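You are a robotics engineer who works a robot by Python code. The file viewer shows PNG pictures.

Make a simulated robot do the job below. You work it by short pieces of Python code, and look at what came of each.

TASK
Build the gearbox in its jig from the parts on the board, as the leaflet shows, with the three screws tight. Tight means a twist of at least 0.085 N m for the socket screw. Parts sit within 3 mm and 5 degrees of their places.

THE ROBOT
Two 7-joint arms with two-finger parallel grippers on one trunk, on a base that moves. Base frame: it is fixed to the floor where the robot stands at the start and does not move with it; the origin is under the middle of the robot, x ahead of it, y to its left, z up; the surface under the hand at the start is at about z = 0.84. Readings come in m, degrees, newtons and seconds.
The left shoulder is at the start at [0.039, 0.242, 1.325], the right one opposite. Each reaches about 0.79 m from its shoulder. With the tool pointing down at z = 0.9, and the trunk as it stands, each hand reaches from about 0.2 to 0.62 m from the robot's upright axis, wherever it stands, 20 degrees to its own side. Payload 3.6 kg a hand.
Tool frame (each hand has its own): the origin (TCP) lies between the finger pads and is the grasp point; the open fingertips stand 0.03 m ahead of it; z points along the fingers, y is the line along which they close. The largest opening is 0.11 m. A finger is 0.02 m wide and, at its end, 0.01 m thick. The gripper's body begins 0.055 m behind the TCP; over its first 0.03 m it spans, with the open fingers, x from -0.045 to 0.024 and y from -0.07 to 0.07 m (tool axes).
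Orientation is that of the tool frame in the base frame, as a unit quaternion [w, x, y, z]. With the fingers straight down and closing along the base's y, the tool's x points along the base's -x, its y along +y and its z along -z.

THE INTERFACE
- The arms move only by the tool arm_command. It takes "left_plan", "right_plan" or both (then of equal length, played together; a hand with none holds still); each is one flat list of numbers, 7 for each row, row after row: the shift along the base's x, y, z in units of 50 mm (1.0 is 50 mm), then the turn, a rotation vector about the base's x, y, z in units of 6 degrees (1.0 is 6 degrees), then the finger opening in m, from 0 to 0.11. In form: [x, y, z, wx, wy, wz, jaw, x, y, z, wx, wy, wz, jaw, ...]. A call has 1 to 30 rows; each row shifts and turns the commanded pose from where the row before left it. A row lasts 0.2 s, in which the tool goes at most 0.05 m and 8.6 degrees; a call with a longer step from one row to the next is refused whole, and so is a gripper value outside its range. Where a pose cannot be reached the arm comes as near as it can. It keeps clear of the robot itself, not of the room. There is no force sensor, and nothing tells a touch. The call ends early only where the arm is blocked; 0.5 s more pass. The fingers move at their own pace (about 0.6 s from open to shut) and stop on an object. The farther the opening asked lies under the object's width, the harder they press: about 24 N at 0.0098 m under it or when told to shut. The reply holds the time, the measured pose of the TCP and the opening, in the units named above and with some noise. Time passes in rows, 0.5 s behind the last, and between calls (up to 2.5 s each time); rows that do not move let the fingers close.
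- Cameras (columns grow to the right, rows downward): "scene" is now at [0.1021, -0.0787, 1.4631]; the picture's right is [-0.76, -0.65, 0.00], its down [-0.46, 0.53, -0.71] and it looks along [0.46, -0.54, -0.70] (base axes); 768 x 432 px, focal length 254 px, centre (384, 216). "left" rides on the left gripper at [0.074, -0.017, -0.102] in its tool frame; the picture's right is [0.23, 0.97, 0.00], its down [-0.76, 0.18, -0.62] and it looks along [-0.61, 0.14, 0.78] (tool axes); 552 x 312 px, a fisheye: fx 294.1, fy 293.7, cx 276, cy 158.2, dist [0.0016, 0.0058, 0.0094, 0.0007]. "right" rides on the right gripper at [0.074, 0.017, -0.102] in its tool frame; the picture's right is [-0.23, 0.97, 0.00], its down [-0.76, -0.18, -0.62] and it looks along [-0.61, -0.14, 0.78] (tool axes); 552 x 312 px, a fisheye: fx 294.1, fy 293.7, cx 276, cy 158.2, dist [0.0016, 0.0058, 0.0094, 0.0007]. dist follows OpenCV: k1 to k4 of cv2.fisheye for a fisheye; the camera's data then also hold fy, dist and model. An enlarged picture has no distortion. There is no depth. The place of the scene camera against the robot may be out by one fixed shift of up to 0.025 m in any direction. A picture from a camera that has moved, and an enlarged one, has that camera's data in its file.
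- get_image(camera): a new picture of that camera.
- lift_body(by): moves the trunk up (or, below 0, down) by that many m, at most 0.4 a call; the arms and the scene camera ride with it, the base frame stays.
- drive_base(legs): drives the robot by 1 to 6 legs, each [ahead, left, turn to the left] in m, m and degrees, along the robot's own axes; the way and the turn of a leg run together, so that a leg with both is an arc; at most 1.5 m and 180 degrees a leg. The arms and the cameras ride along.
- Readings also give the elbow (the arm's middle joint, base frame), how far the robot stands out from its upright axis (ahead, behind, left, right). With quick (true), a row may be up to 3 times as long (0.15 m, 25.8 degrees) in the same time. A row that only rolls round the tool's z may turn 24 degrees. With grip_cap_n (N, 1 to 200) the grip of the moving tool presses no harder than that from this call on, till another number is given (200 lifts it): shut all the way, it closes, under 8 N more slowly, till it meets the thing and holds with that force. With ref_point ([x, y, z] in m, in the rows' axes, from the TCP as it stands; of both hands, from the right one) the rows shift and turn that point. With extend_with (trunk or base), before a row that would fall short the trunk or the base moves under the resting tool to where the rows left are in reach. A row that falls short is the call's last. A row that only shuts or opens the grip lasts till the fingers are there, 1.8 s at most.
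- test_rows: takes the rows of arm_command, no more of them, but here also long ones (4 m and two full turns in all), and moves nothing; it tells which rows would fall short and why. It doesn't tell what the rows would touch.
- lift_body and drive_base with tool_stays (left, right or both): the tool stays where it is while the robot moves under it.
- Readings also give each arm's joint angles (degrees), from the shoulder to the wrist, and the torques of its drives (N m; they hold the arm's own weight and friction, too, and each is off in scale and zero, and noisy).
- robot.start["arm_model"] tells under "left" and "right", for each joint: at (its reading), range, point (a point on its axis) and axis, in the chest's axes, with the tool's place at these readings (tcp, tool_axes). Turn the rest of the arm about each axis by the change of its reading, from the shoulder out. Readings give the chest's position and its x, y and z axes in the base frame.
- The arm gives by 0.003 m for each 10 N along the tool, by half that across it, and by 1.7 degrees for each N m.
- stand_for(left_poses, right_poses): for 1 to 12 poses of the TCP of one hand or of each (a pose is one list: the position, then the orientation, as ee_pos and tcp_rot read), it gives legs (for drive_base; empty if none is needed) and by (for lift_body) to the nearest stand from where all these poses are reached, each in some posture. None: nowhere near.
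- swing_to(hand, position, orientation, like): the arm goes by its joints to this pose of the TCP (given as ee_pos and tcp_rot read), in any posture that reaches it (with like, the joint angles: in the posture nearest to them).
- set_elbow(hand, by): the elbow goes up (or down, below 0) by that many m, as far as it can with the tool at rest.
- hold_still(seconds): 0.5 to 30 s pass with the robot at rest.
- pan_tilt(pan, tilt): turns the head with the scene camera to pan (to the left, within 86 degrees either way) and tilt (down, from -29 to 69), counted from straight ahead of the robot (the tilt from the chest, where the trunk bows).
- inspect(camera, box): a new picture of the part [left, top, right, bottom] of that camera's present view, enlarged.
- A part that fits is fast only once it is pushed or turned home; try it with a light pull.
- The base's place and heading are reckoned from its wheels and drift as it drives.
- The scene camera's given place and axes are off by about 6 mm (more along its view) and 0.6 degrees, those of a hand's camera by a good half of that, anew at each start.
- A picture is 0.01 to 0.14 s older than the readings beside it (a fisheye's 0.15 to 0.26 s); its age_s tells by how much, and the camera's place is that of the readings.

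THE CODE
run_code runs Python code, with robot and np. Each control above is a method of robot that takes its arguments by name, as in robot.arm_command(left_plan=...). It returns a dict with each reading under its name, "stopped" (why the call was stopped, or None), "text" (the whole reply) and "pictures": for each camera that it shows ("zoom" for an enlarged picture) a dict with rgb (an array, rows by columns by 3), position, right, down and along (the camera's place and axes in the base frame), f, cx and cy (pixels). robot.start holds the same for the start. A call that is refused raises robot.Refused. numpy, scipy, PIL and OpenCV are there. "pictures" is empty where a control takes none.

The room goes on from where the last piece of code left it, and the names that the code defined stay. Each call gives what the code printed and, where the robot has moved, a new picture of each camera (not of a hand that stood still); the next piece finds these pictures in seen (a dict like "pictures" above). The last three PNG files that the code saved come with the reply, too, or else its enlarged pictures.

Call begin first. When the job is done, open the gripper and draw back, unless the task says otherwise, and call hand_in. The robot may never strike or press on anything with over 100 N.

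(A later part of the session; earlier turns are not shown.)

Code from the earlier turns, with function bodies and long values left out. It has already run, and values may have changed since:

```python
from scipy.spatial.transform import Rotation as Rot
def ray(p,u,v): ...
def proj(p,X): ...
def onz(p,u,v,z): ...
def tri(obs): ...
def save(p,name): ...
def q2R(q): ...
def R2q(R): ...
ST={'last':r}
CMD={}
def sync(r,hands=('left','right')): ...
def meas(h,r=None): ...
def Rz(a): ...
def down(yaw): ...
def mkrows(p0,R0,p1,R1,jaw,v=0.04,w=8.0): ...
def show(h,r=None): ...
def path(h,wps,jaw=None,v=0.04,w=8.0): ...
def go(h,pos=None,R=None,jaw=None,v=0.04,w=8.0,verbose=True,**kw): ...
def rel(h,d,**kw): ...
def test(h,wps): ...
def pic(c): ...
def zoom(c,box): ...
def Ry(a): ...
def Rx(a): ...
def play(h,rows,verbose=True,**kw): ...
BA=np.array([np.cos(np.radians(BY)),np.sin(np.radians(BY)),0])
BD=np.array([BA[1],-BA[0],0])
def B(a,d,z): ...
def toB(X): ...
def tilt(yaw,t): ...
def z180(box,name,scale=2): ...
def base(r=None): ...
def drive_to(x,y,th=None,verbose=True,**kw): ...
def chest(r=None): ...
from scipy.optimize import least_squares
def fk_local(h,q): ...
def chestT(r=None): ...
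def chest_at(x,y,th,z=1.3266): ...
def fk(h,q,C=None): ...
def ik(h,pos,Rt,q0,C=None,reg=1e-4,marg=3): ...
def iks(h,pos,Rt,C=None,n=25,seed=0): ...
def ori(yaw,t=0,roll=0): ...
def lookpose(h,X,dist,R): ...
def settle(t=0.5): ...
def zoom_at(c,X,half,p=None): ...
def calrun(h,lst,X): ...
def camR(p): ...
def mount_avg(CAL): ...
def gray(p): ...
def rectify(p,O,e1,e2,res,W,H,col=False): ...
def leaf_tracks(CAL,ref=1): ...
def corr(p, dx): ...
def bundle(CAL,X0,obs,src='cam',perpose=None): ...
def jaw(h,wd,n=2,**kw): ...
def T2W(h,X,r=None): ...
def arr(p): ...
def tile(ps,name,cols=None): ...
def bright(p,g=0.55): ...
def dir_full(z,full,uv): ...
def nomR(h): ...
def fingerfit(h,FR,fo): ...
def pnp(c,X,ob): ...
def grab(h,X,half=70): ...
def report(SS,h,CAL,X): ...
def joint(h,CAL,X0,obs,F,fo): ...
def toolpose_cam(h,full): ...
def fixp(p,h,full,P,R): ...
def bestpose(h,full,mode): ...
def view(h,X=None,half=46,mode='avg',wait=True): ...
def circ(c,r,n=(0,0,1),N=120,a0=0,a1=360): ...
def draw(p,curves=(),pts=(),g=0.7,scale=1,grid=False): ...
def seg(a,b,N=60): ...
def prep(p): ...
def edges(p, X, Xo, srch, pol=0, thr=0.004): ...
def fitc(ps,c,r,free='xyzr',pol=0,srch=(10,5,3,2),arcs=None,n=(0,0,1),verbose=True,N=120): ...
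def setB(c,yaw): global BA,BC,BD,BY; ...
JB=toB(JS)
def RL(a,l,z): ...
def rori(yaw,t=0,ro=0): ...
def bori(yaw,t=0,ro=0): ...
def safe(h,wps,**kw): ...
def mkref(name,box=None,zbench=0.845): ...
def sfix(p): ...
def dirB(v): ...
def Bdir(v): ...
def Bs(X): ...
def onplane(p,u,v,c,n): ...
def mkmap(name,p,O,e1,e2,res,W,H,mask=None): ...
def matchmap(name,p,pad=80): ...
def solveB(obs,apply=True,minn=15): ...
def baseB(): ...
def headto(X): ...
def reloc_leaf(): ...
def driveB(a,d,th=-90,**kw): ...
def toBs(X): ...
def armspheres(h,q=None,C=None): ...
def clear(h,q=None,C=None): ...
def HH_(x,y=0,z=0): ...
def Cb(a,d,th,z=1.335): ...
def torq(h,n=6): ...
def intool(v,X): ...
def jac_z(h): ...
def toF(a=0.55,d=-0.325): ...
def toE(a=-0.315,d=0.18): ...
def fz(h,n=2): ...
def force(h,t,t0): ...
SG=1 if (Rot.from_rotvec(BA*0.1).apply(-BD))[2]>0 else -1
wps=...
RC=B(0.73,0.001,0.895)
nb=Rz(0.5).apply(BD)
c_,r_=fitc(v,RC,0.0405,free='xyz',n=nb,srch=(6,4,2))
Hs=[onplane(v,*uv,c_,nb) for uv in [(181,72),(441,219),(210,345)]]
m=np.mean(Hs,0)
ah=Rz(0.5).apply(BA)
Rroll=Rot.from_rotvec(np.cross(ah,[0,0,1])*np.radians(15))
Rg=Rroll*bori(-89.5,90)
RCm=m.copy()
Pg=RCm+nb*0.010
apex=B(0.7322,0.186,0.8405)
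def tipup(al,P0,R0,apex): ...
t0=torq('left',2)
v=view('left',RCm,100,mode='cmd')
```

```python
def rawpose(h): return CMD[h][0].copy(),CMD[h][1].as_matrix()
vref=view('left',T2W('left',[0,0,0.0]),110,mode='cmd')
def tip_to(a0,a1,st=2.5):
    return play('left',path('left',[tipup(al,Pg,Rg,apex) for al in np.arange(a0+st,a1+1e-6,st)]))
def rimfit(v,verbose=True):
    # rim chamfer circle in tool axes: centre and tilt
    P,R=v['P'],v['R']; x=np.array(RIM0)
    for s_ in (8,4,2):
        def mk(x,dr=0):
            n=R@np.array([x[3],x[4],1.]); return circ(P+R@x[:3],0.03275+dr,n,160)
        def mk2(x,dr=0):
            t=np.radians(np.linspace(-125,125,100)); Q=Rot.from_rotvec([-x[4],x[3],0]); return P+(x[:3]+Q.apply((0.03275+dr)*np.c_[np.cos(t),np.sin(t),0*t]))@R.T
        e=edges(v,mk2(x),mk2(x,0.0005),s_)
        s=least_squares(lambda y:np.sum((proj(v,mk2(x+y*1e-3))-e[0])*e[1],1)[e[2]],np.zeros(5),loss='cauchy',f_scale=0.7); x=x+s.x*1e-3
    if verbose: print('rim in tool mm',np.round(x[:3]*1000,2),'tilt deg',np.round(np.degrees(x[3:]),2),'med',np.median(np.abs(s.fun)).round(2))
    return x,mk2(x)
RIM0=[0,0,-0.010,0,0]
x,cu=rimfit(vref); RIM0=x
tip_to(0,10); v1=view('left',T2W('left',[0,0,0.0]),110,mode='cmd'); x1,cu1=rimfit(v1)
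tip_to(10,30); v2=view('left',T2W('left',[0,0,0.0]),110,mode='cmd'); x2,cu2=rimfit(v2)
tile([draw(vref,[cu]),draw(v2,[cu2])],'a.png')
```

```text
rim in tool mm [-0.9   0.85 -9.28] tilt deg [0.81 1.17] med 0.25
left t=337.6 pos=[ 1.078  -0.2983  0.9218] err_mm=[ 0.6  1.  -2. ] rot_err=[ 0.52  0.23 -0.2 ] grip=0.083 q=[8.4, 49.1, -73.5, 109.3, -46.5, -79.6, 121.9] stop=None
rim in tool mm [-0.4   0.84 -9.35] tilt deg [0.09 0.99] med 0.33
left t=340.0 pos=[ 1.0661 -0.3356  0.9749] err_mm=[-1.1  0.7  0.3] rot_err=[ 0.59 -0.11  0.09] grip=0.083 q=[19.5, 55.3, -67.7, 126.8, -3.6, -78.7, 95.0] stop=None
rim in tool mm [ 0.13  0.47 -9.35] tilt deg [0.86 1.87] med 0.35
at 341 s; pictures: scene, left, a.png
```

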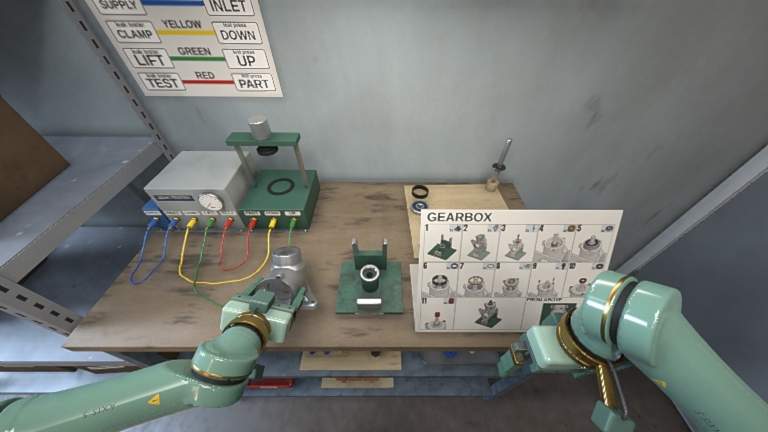

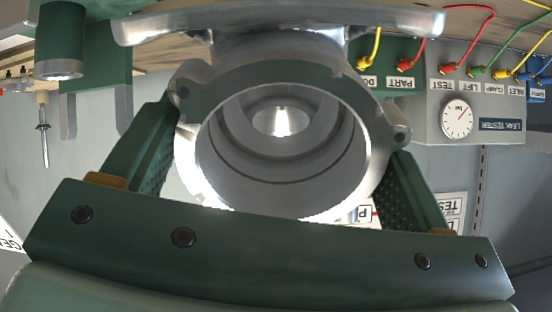

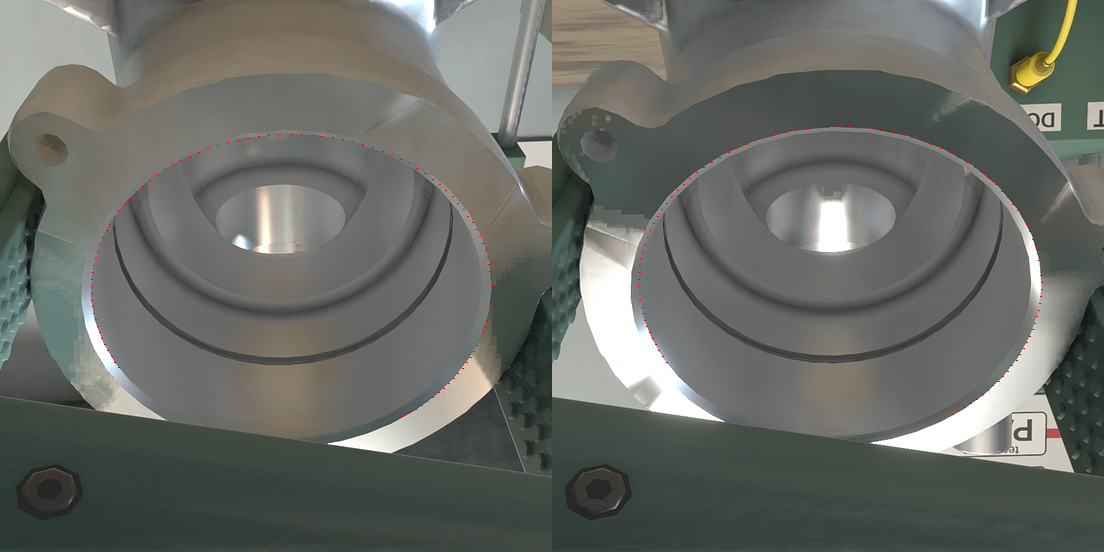

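```python
tip_to(30,60); v1=view('left',T2W('left',[0,0,0.0]),110,mode='cmd'); x1,cu1=rimfit(v1)
if not ST['fail']:
    tip_to(60,90); v2=view('left',T2W('left',[0,0,0.0]),110,mode='cmd'); x2,cu2=rimfit(v2)
    rel('left',[0,0,0.006],v=0.002); settle(1.5); v3=view('left',T2W('left',[0,0,0.0]),110,mode='cmd'); x3,cu3=rimfit(v3)
    tile([draw(v2,[cu2]),draw(v3,[cu3])],'a.png')
    zs=zoom('scene',[200,180,420,304]); save(zs,'b.png')
```

```text
left t=343.4 pos=[ 1.0456 -0.4173  1.0183] err_mm=[ 0.8 -0.2 -0.9] rot_err=[-0.16  0.08 -0.01] grip=0.083 q=[45.1, 48.9, -60.0, 115.2, 62.1, -93.3, 71.9] stop=None
rim in tool mm [  0.02  -0.15 -10.55] tilt deg [ 4.05 -0.02] med 0.16
left t=346.9 pos=[ 1.0185 -0.5096  1.0146] err_mm=[-0.9 -1.1 -1.3] rot_err=[-0.33  0.34  0.09] grip=0.083 q=[65.3, 25.6, -60.5, 62.2, 96.9, -111.9, 51.4] stop=None
rim in tool mm [-0.31  0.68 -7.76] tilt deg [2.4  1.54] med 0.2
left t=349.1 pos=[ 1.0187 -0.508   1.0212] err_mm=[-0.7  0.5 -0.7] rot_err=[-0.    0.   -0.17] grip=0.083 q=[65.7, 25.7, -60.6, 62.7, 98.1, -113.2, 52.3] stop=None
rim in tool mm [ 0.99 -0.1  -9.82] tilt deg [ 2.13 -0.43] med 0.36
at 351 s; pictures: scene, left, a.png, b.png
```

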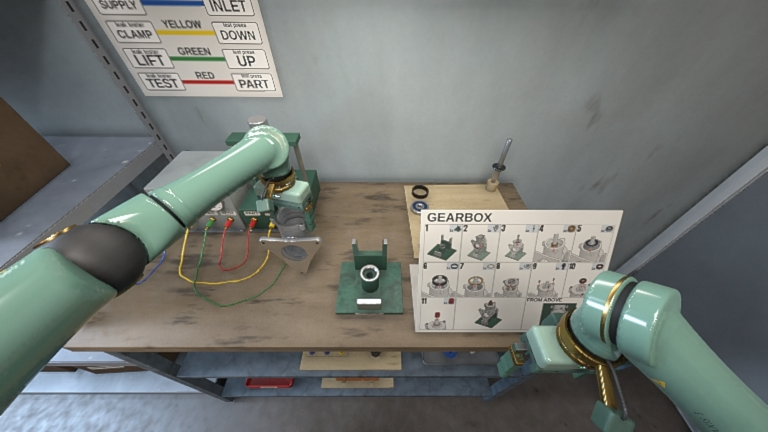

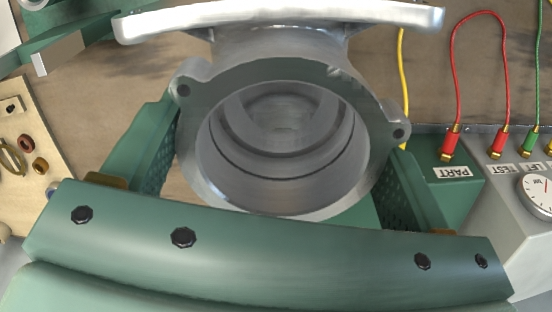

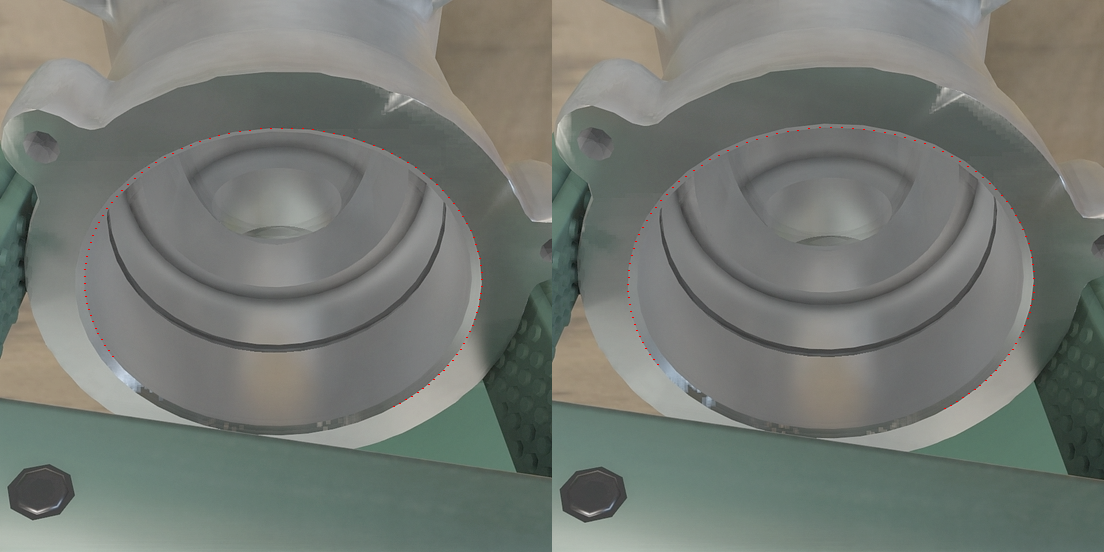

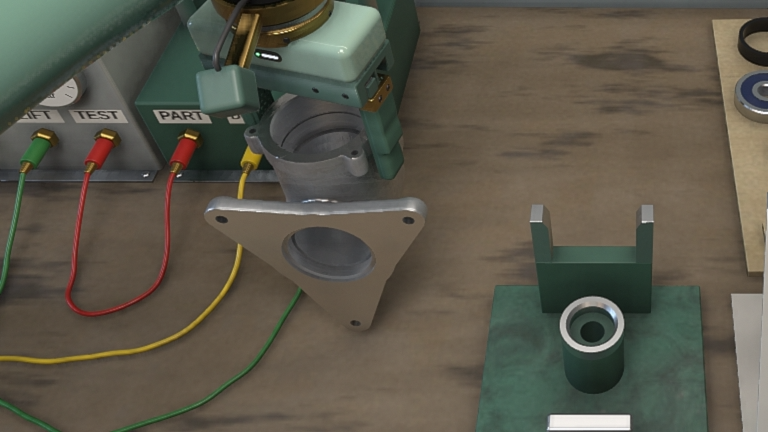

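```python
Rup=Rz(0.7)*CMD['left'][1]
r=safe('left',[(CMD['left'][0]+[0,0,0.075],None),(B(JB[0],JB[1],1.096),Rup)],v=0.012)
X=B(JB[0],JB[1]-0.03,0.965)
w_=lookpose('right',X,0.30,bori(-55,45,0)); print(toB(w_[0]))
r=safe('right',[(B(0.36,-0.08,1.08),bori(-70,10)),w_],v=0.03); print(clear('right'))
vr=view('right',X,100); tile([draw(vr,g=0.8,scale=2)],'a.png')
```

```text
left t=356.5 pos=[ 0.8588 -0.3707  1.0955] err_mm=[-2.7  0.8 -0.5] rot_err=[-0.1  -0.06 -0.1 ] grip=0.083 q=[75.3, 13.9, -73.4, 83.4, 114.6, -124.0, 94.6] stop=None
[ 0.4548 -0.0013  1.0655]
NOT IN REACH right hand would fall short: row 1, 2 (row 1: joint 4 at its end (1 is at the shoulder); short by 0.115 m and 21.0 degrees; another posture of the arm reaches the last pose; with extend_with the robot looks for a place from which the rows are in reach)
{'leaf': 0.165, 'il': 34, 'wall': 0.637, 'iw': 32, 'elbow': array([ 0.06, -0.26,  1.09])}
at 357 s; pictures: scene, left, a.png
```

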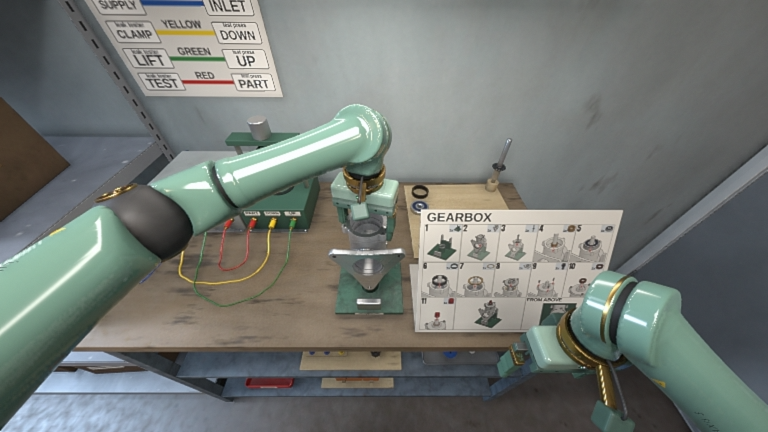

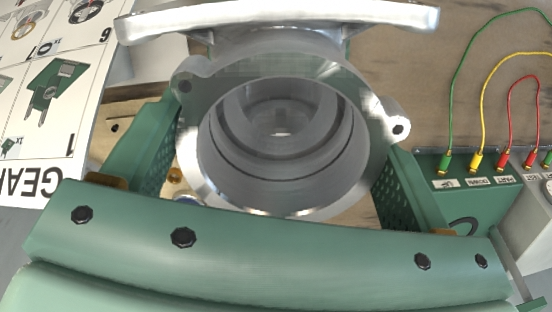

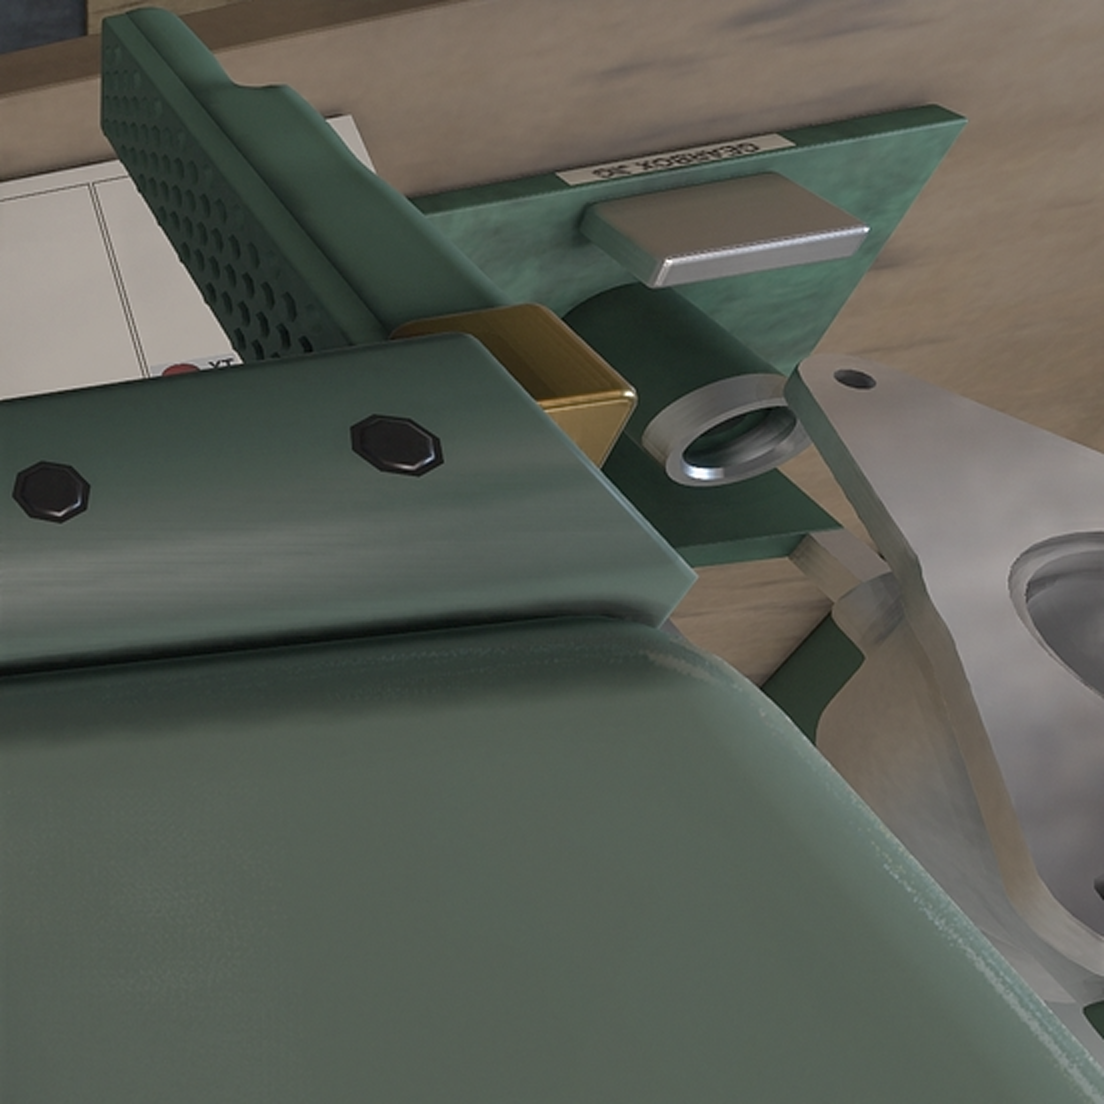

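```python
for yaw,t,dist in [(-55,55,0.28),(-45,55,0.28),(-55,65,0.28),(-70,60,0.28)]:
    w_=lookpose('right',X,dist,bori(yaw,t,0))
    print(yaw,t,np.round(toB(w_[0]),3),test('right',[(B(0.24,-0.06,0.96),bori(-90,0)),(B(0.30,-0.03,0.96),bori(-80,35)),w_])['text'][:150])
    q,e=ik('right',w_[0],w_[1],[20,40,-50,120,40,-80,100]); print('   ',np.round(q),round(e,4),clear('right',q))
```

```text
-55 55 [0.456 0.003 1.033] every row is in reach
    [ 24.  38. -70. 137.  16. -79.  72.] 0.0 {'leaf': 0.074, 'il': 35, 'wall': 0.559, 'iw': 35, 'elbow': array([ 0.09, -0.18,  1.09])}
-45 55 [0.437 0.02  1.033] every row is in reach
    [ 28.  46. -67. 135.  25. -61.  57.] 0.0 {'leaf': 0.053, 'il': 35, 'wall': 0.534, 'iw': 35, 'elbow': array([ 0.05, -0.18,  1.12])}
-55 65 [ 0.451 -0.005  1.006] every row is in reach
    [ 11.  40. -66. 132. -10. -57.  70.] 0.0 {'leaf': 0.068, 'il': 35, 'wall': 0.566, 'iw': 35, 'elbow': array([ 0.08, -0.24,  1.08])}
-70 60 [ 0.488 -0.021  1.02 ] right hand would fall short: row 3 (row 3: the arm would meet the robot's body; short by 0.086 m and 12.0 degrees; the last pose is in reach with the 
    [ 14.  24. -75. 132.  -5. -93.  86.] 0.0 {'leaf': 0.099, 'il': 35, 'wall': 0.595, 'iw': 35, 'elbow': array([ 0.16, -0.22,  1.04])}
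at 357 s; pictures: scene
```

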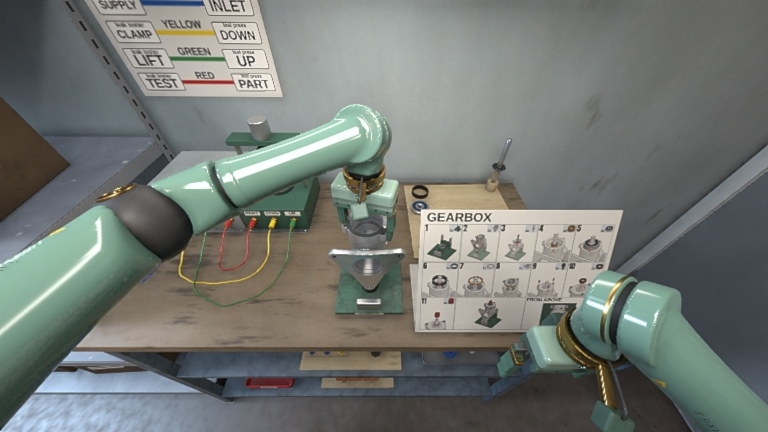

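```python
w_=lookpose('right',X,0.29,bori(-52,55,0))
r=safe('right',[(B(0.24,-0.06,0.96),bori(-90,0)),(B(0.30,-0.03,0.96),bori(-80,35)),w_],v=0.03,w=6); print(clear('right'))
vr=view('right',X+[0,0,0.0],115); tile([draw(vr,g=0.8,scale=2)],'a.png')
```

```text
right t=361.0 pos=[ 0.8074 -0.1964  1.0342] err_mm=[-0.8  1.8 -1. ] rot_err=[-0.15  0.3   0.16] grip=0.1103 q=[-3.5, 24.8, -39.4, 138.7, 24.8, -73.9, 33.6] stop=None
{'leaf': 0.076, 'il': 35, 'wall': 0.559, 'iw': 35, 'elbow': array([ 0.14, -0.3 ,  1.04])}
at 362 s; pictures: scene, right, a.png
```

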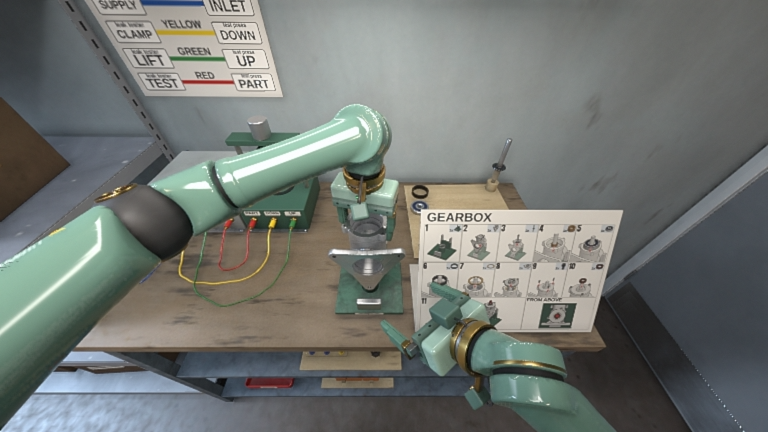

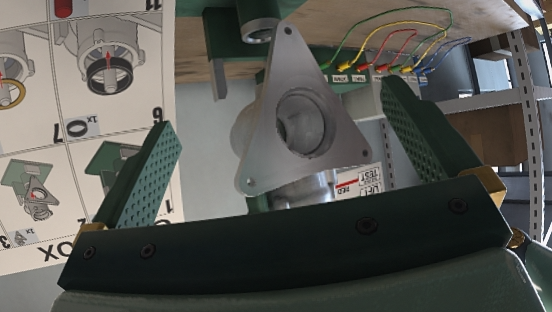

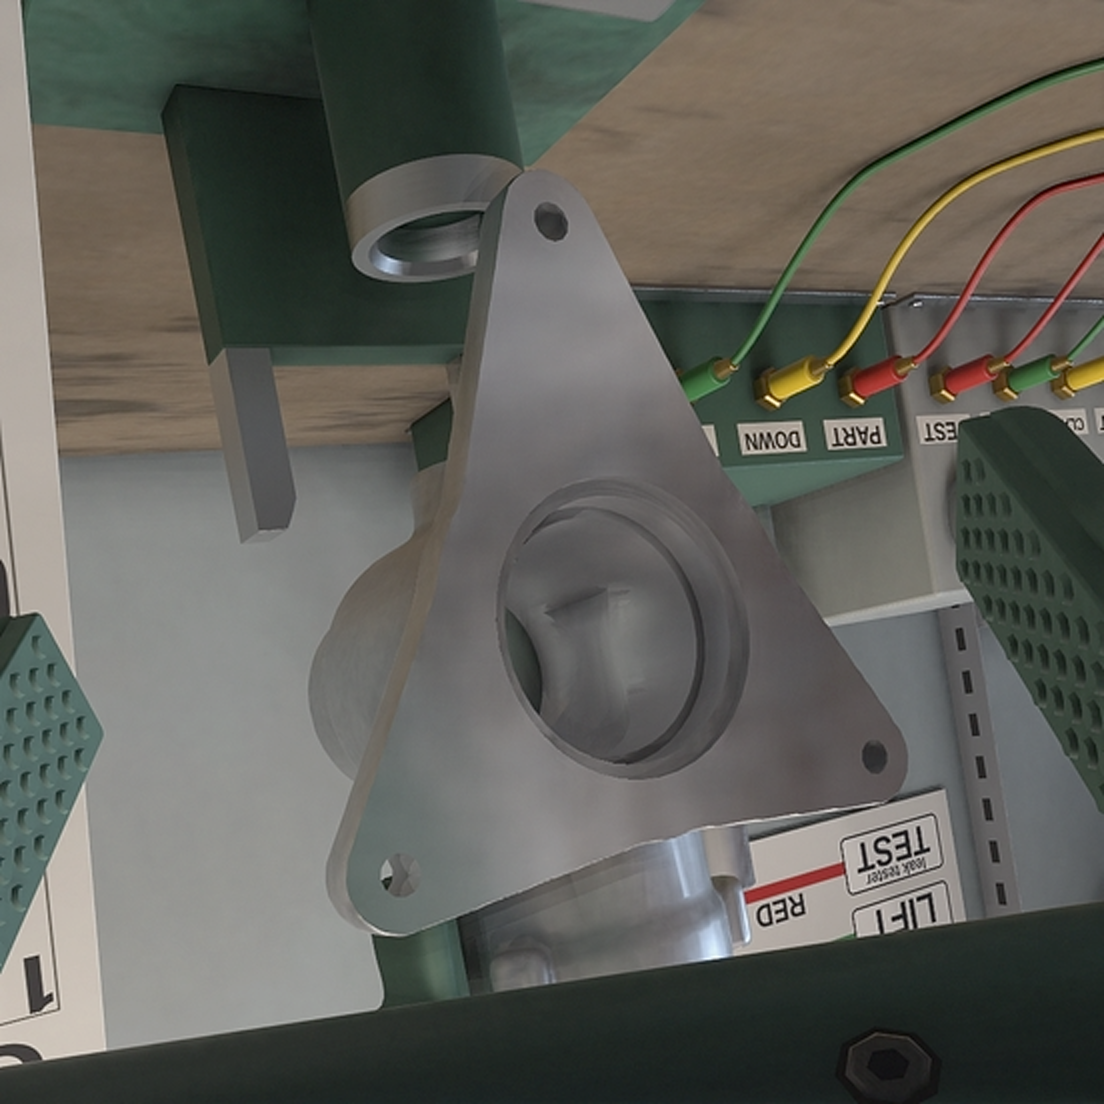

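```python
def s2(u,v,s=2): return ((u+0.5)/s-0.5,(v+0.5)/s-0.5)
# housing model in jig-like axes (a,d,z), origin at the axes' crossing
HM=np.array([[0,-0.0535,-0.088],[-0.0642,-0.0535,0.0394],[0.0642,-0.0535,0.0394]])
uvh=np.array([s2(550.5,220.5),s2(399,876),s2(874,756.5)])
def hpose(x): return lambda M: Bs(x[:3]+Rot.from_rotvec(x[3:6]).apply(M))
x0=np.r_[JB[0],JB[1],1.022,0,0,0]
s=least_squares(lambda x:(proj(vr,hpose(x)(HM))-uvh).ravel(),x0,x_scale=[1e-3]*3+[1e-2]*3); xh=s.x
print(xh[:3],np.degrees(xh[3:]))
nose=hpose(xh)([[0,0,-0.052]])[0]; print('nose',toB(nose),'rim',toB(hpose(xh)([[0,0,0.0833]])[0]),'left tcp',toB(CMD['left'][0]))
cs_,_=fitc(vr,B(*JB),0.02288,free='xy',srch=(6,4,2),arcs=[[(150,330)]]); print('socket',toB(cs_))
cs2,_=fitc(vr,B(*JB),0.02288,free='xyz',srch=(6,4,2),arcs=[[(100,330)]]); print('socket',toB(cs2))
nf=Bdir(Rot.from_rotvec(xh[3:]).apply([0,1,0]))
cf_,rf_=fitc(vr,hpose(xh)([[0,-0.0535,0]])[0],0.029,free='r',n=nf,srch=(8,4,2))
nz=Bdir(Rot.from_rotvec(xh[3:]).apply([0,0,1]))
tile([draw(vr,[circ(cs_,0.02288),circ(cf_,rf_,nf),circ(nose,0.0155,nz),circ(hpose(xh)([[0,0.066,0]])[0],0.0303,nf)],g=0.8,scale=2)],'a.png')
```

```text
[0.5403 0.1503 1.0213] [ 1.5707  0.2497 -0.7723]
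nose [0.5401 0.1517 0.9693] rim [0.5406 0.148  1.1045] left tcp [0.5437 0.1514 1.096 ]
circle [ 0.8614 -0.3701  0.915 ] dia mm 45.76 med px [0.12] n [55]
socket [0.5432 0.1501 0.915 ]
circle [ 0.8694 -0.4049  0.9021] dia mm 45.76 med px [0.36] n [65]
socket [0.5605 0.1814 0.9021]
circle [ 0.8725 -0.3178  1.0198] dia mm 61.6 med px [0.61] n [76]
at 362 s; pictures: a.png
```

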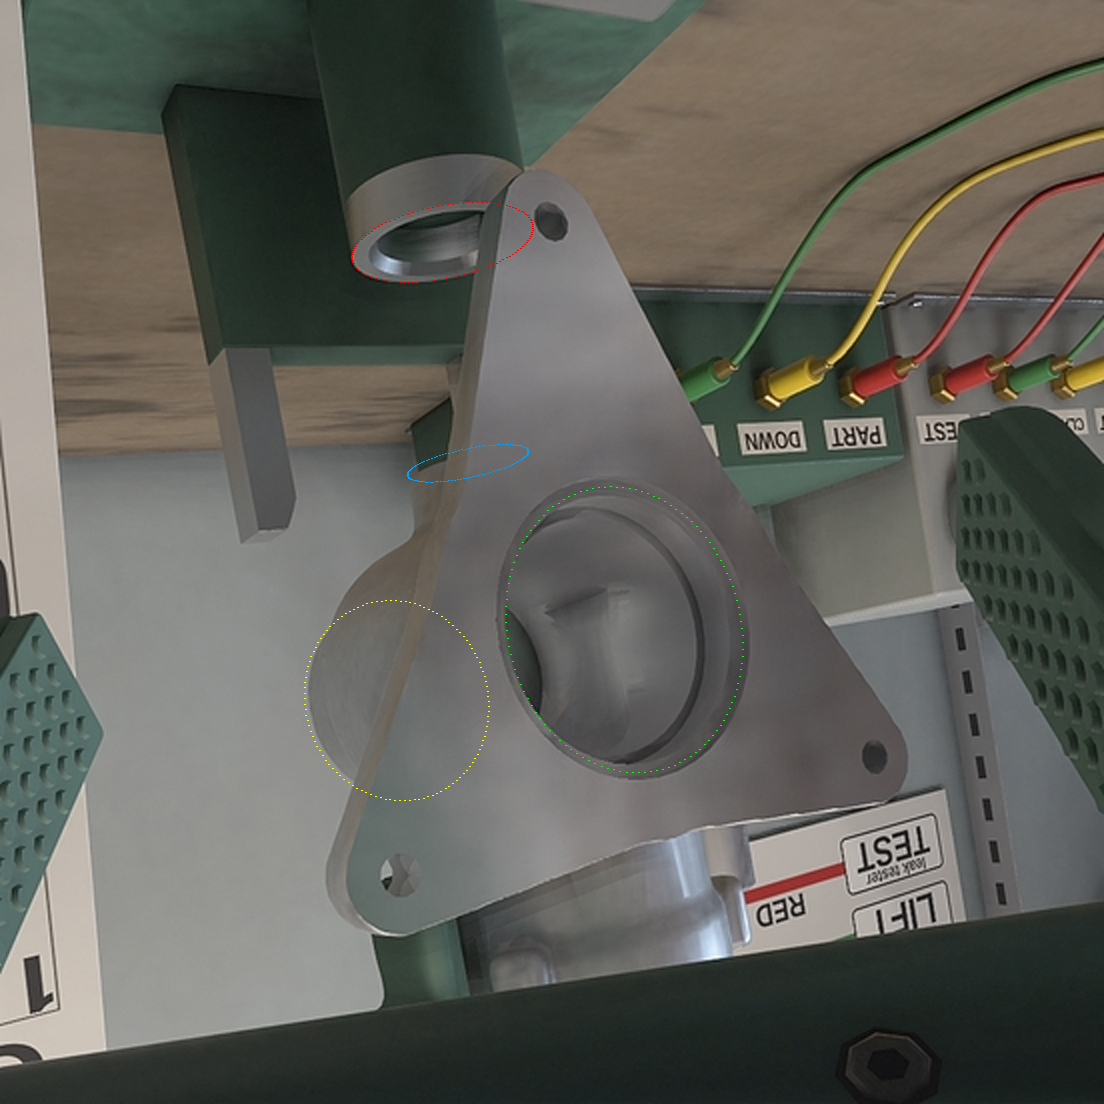

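```python
def align_rot(v_from,v_to=(0,0,1)):
    v_from=np.array(v_from)/np.linalg.norm(v_from); ax=np.cross(v_from,v_to); s=np.linalg.norm(ax)
    return Rot.from_rotvec(ax/s*np.arcsin(s)) if s>1e-9 else Rot.identity()
def about(h,Q,X,shift=(0,0,0)):
    P,R=CMD[h]; return np.array(X)+Q.apply(P-np.array(X))+np.array(shift),Q*R
Q=Rz(0.4)*align_rot(nz)
sh=np.r_[(cs_-nose)[:2],0]+BD*0.0005
r=go('left',*about('left',Q,nose,sh),v=0.003)
r=rel('left',[0,0,-0.025],v=0.005)
vr=view('right',X,115)
xg=np.r_[toB(nose+sh)[:2],xh[2]-0.025,0,0,np.radians(-1.2)]
print(proj(vr,hpose(xg)(HM))*2)
tile([draw(vr,[circ(cs_,0.02288)],pts=hpose(xg)(HM),g=0.8,scale=2)],'a.png')
```

```text
left t=362.2 pos=[ 0.8621 -0.3747  1.0952] err_mm=[-1.3 -0.2 -0.8] rot_err=[ 0.18  0.14 -0.03] grip=0.083 q=[75.7, 13.8, -73.5, 81.6, 116.6, -124.6, 94.2] stop=None
left t=363.5 pos=[ 0.8623 -0.3758  1.069 ] err_mm=[-1.1 -1.3 -2. ] rot_err=[-0.02  0.03 -0.03] grip=0.083 q=[72.6, 13.7, -73.4, 80.7, 111.9, -122.0, 91.4] stop=None
[[546.941  103.8849]
 [382.4664 750.0187]
 [861.6202 660.1468]]
at 364 s; pictures: scene, left, a.png
```

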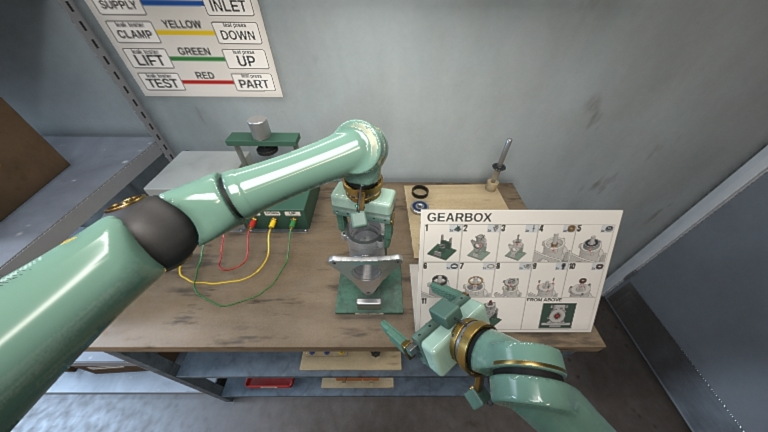

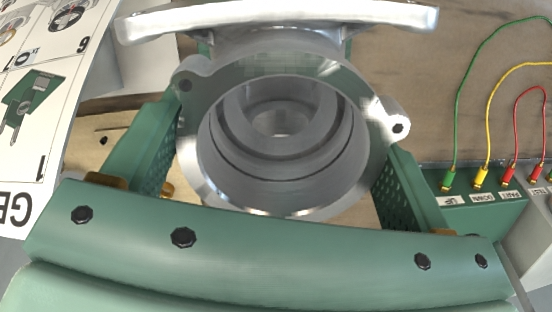

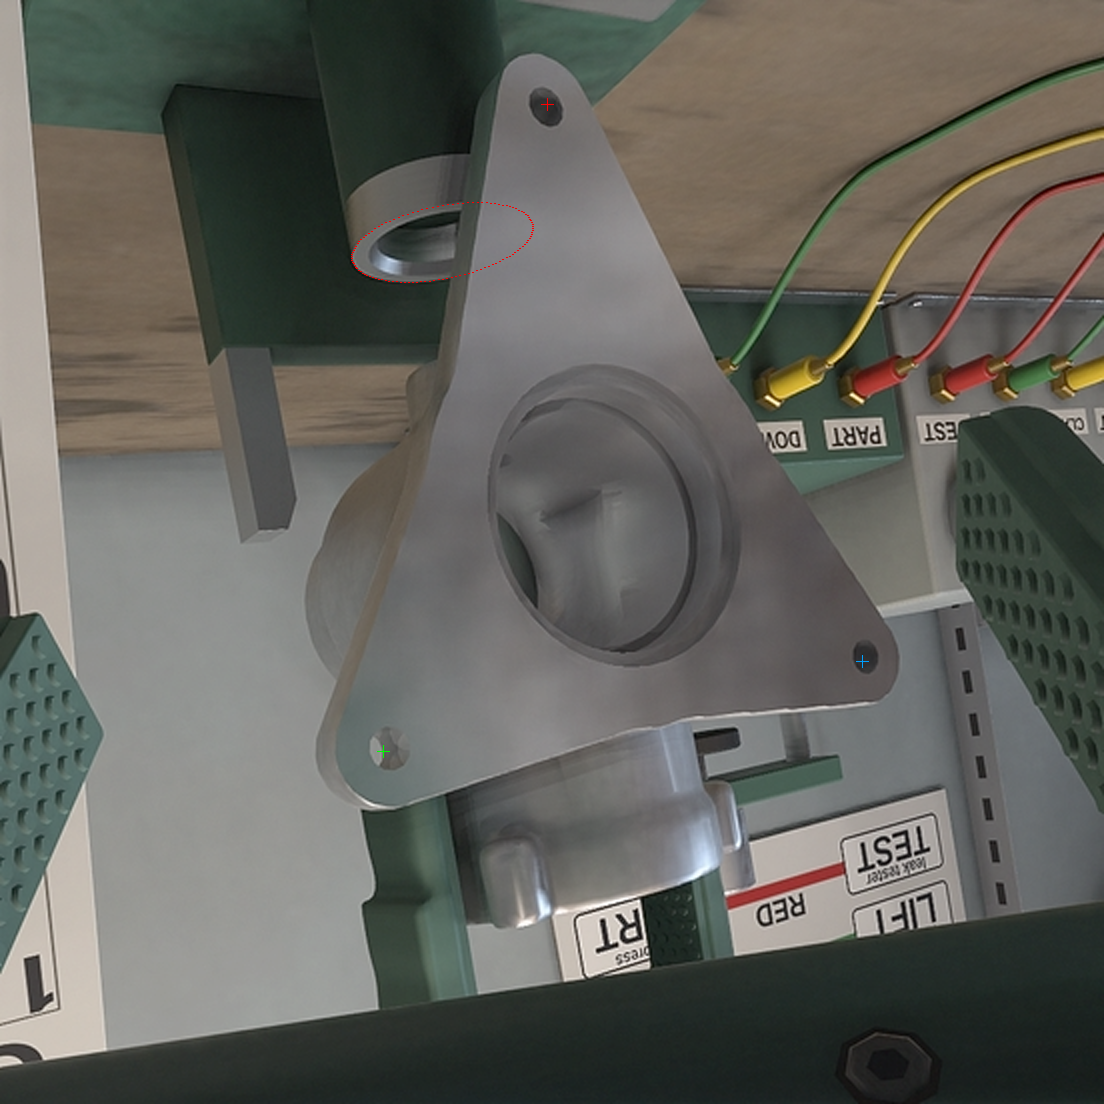

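```python
uvh=np.array([s2(546,106.5),s2(389.5,748.5),s2(865,657)])
s=least_squares(lambda x:(proj(vr,hpose(x)(HM))-uvh).ravel(),xg,x_scale=[1e-3]*3+[1e-2]*3); xh=s.x
nose=hpose(xh)([[0,0,-0.052]])[0]; print(xh[:3],np.degrees(xh[3:]),'nose-socket',dirB(nose-cs_)*1000)
nz=Bdir(Rot.from_rotvec(xh[3:]).apply([0,0,1]))
Q=Rot.from_rotvec(align_rot(nz).as_rotvec()*0.6); sh=(np.r_[(cs_-nose)[:2],0]+BD*0.0004)*0.7
r=go('left',*about('left',Q,nose,sh),verbose=False)
def press(h,step,nmax,flim,n=2,t0=None,dirv=(0,0,-1),verbose=True,lag=None):
    t0=torq(h,3) if t0 is None else t0; dirv=np.array(dirv,float); z0=(meas(h)[0]-CMD[h][0])@dirv
    for i in range(nmax):
        rel(h,dirv*step,verbose=False); F=force(h,torq(h,n),t0); e=meas(h)[0]-CMD[h][0]
        if verbose: print(round(CMD[h][0][2],4),'err',np.round(dirB(e)*1000,1),'F',np.round(dirB(F),1))
        if -F@dirv>flim or ST['fail'] or (lag and -(e@dirv)>lag): return True
    return False
rel('left',[0,0,-0.002],verbose=False)
press('left',0.003,16,7)
vr=view('right',X,115); tile([draw(vr,[circ(cs_,0.02288)],g=0.8,scale=2)],'a.png')
```

```text
[0.5442 0.151  0.9965] [ 0.7415  0.2552 -1.016 ] nose-socket [ 0.7053  1.5641 29.525 ]
1.066 err [-1.8  0.2  0.1] F [ 1.1 -2.   1.2]
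1.063 err [-1.5  1.2  0.6] F [ 0.9 -2.2  1.4]
1.06 err [-1.   2.2 -0.2] F [ 0.   0.1 -0.3]
1.057 err [ 0.6  1.8 -0.2] F [ 1.8 -2.4  1.4]
1.054 err [0.1 1.  0.5] F [ 0.1  0.7 -0.1]
1.051 err [ 0.2  0.7 -0.7] F [-0.4 -2.9  2. ]
1.048 err [ 0.1  1.3 -0.9] F [-2.4 -1.   2. ]
1.045 err [-0.4  0.9 -0.4] F [-1.9 -2.2  3.2]
1.042 err [0.4 0.8 0.9] F [-2.2 -2.   4. ]
1.039 err [ 0.2 -0.8  3.4] F [-3.6  2.8 12. ]
at 383 s; pictures: scene, left, a.png
```

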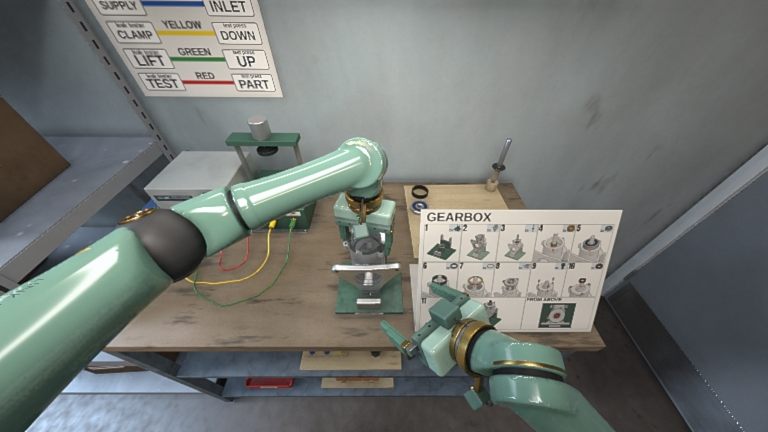

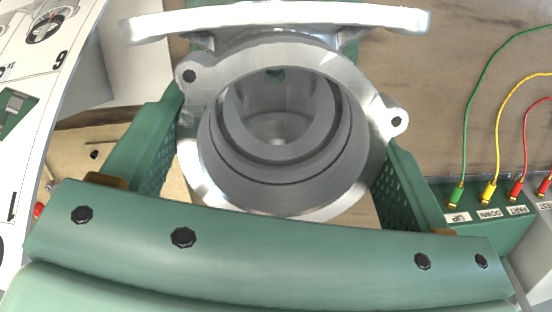

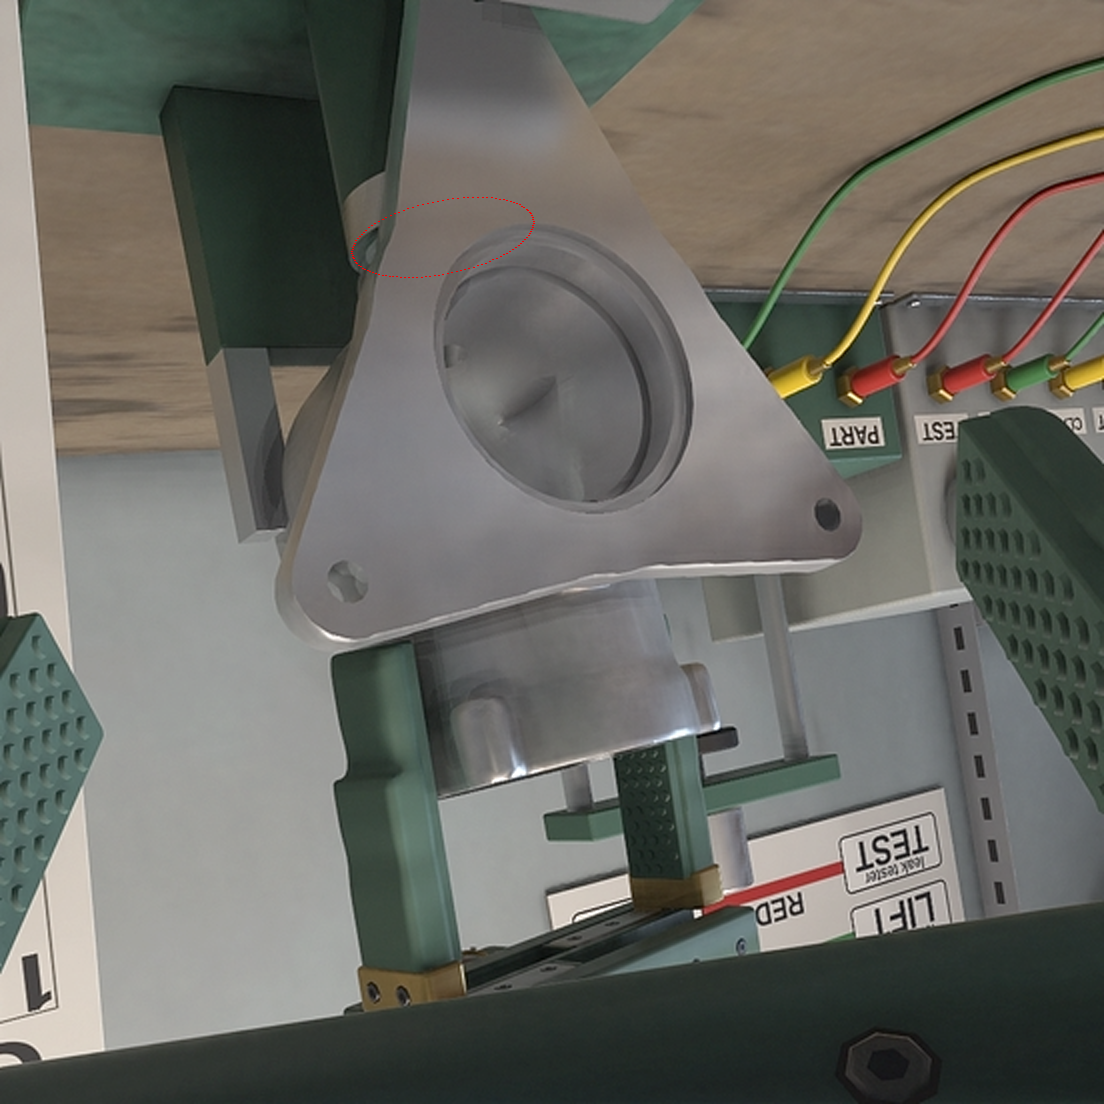

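```python
vl=view('left',T2W('left',[0,0,0.0]),120,mode='cmd')
uv2=np.array([s2(347,582),s2(827,514)])
vr0=vr
def fitH(vr,uv2,xg,rb=0.0325):
    x=xg.copy()
    s=least_squares(lambda y:np.r_[(proj(vr,hpose(y)(HM[1:]))-uv2).ravel(),(y[3]-xg[3])*50,(y[5]-xg[5])*200],x,x_scale=[1e-3]*3+[1e-2]*3); x=s.x; print('2pt',x[:3],np.degrees(x[3:]))
    return x
xg=np.r_[toB(cs_)[:2],0.957,0,0,np.radians(-1.2)]
print('seated would show holes at',proj(vr,hpose(xg)(HM))*2)
x=fitH(vr,uv2,xg)
def hcurves(x):
    f=hpose(x); nf=Bdir(Rot.from_rotvec(x[3:]).apply([0,1,0])); nz=Bdir(Rot.from_rotvec(x[3:]).apply([0,0,1]))
    return [circ(f([[0,-0.0535,0]])[0],0.0323,nf),circ(f([[0,0,0.0833]])[0],0.0405,nz,200)]
tile([draw(vr,hcurves(xg),pts=hpose(xg)(HM),g=0.8,scale=2)],'a.png')
tile([draw(vl,hcurves(xg),g=0.8)],'b.png')
zs=zoom('scene',[300,215,440,325]); save(zs,'c.png')
```

```text
seated would show holes at [[515.8972 -94.2215]
 [345.4634 539.7973]
 [837.6687 494.0806]]
2pt [0.5433 0.1556 0.9622] [ 0.      1.5738 -1.2   ]
at 384 s; pictures: scene, a.png, b.png, c.png
```

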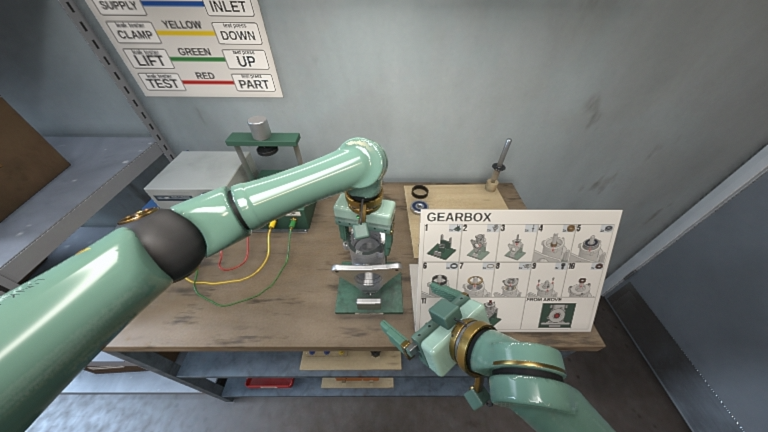

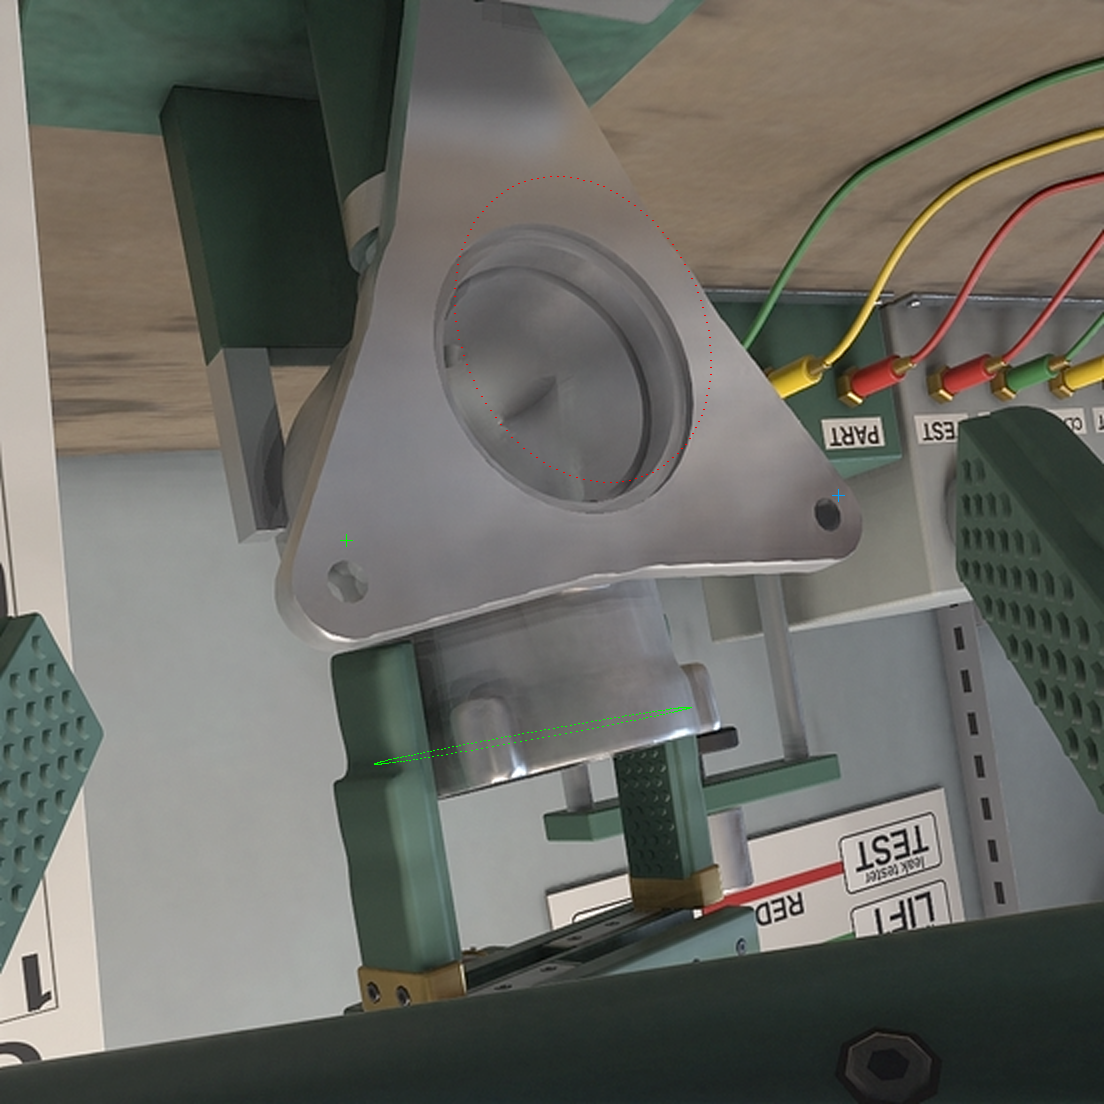

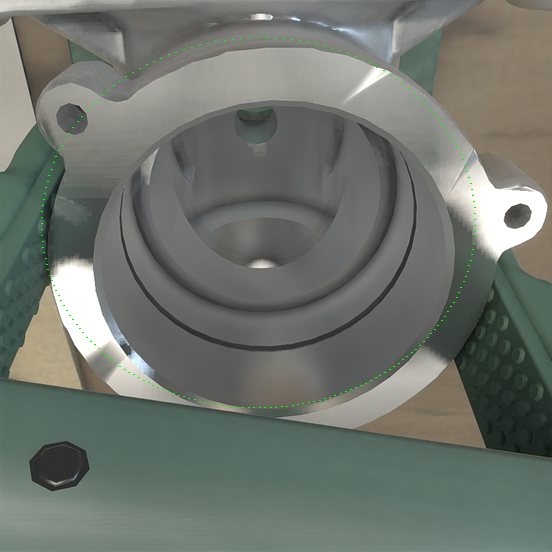

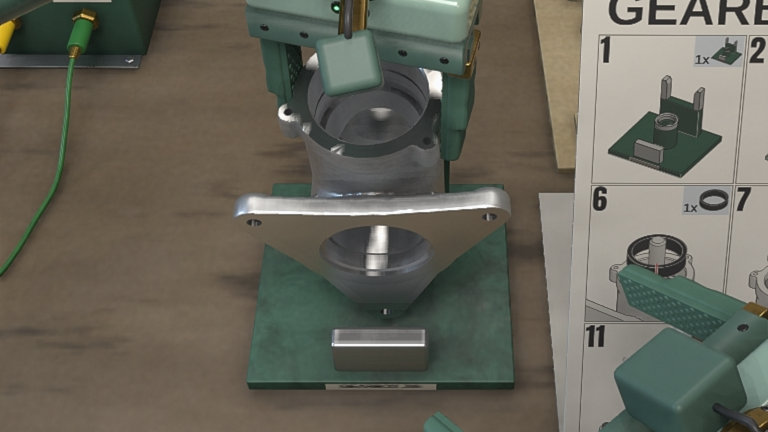

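```python
r=rel('left',[0,0,0.016],v=0.002); settle(2.0)
r=go('right',*lookpose('right',X-[0,0,0.02],0.30,bori(-52,52,0)),v=0.02)
vr=view('right',X-[0,0,0.02],120)
tile([draw(vr,[circ(cs_,0.02288)],g=0.8,scale=2)],'a.png')
zs=zoom('scene',[300,215,440,325]); save(zs,'c.png')
```

```text
left t=385.8 pos=[ 0.8624 -0.3759  1.0537] err_mm=[-0.1 -1.5 -1.3] rot_err=[ 0.03 -0.25  0.22] grip=0.083 q=[71.3, 12.9, -74.1, 78.6, 110.1, -120.5, 89.6] stop=None
right t=388.8 pos=[ 0.8056 -0.1918  1.0256] err_mm=[-0.9  0.9 -0.6] rot_err=[-0.05 -0.05  0.06] grip=0.1103 q=[-3.8, 24.7, -39.4, 138.6, 26.7, -77.3, 34.5] stop=None
at 389 s; pictures: scene, right, left, a.png, c.png
```

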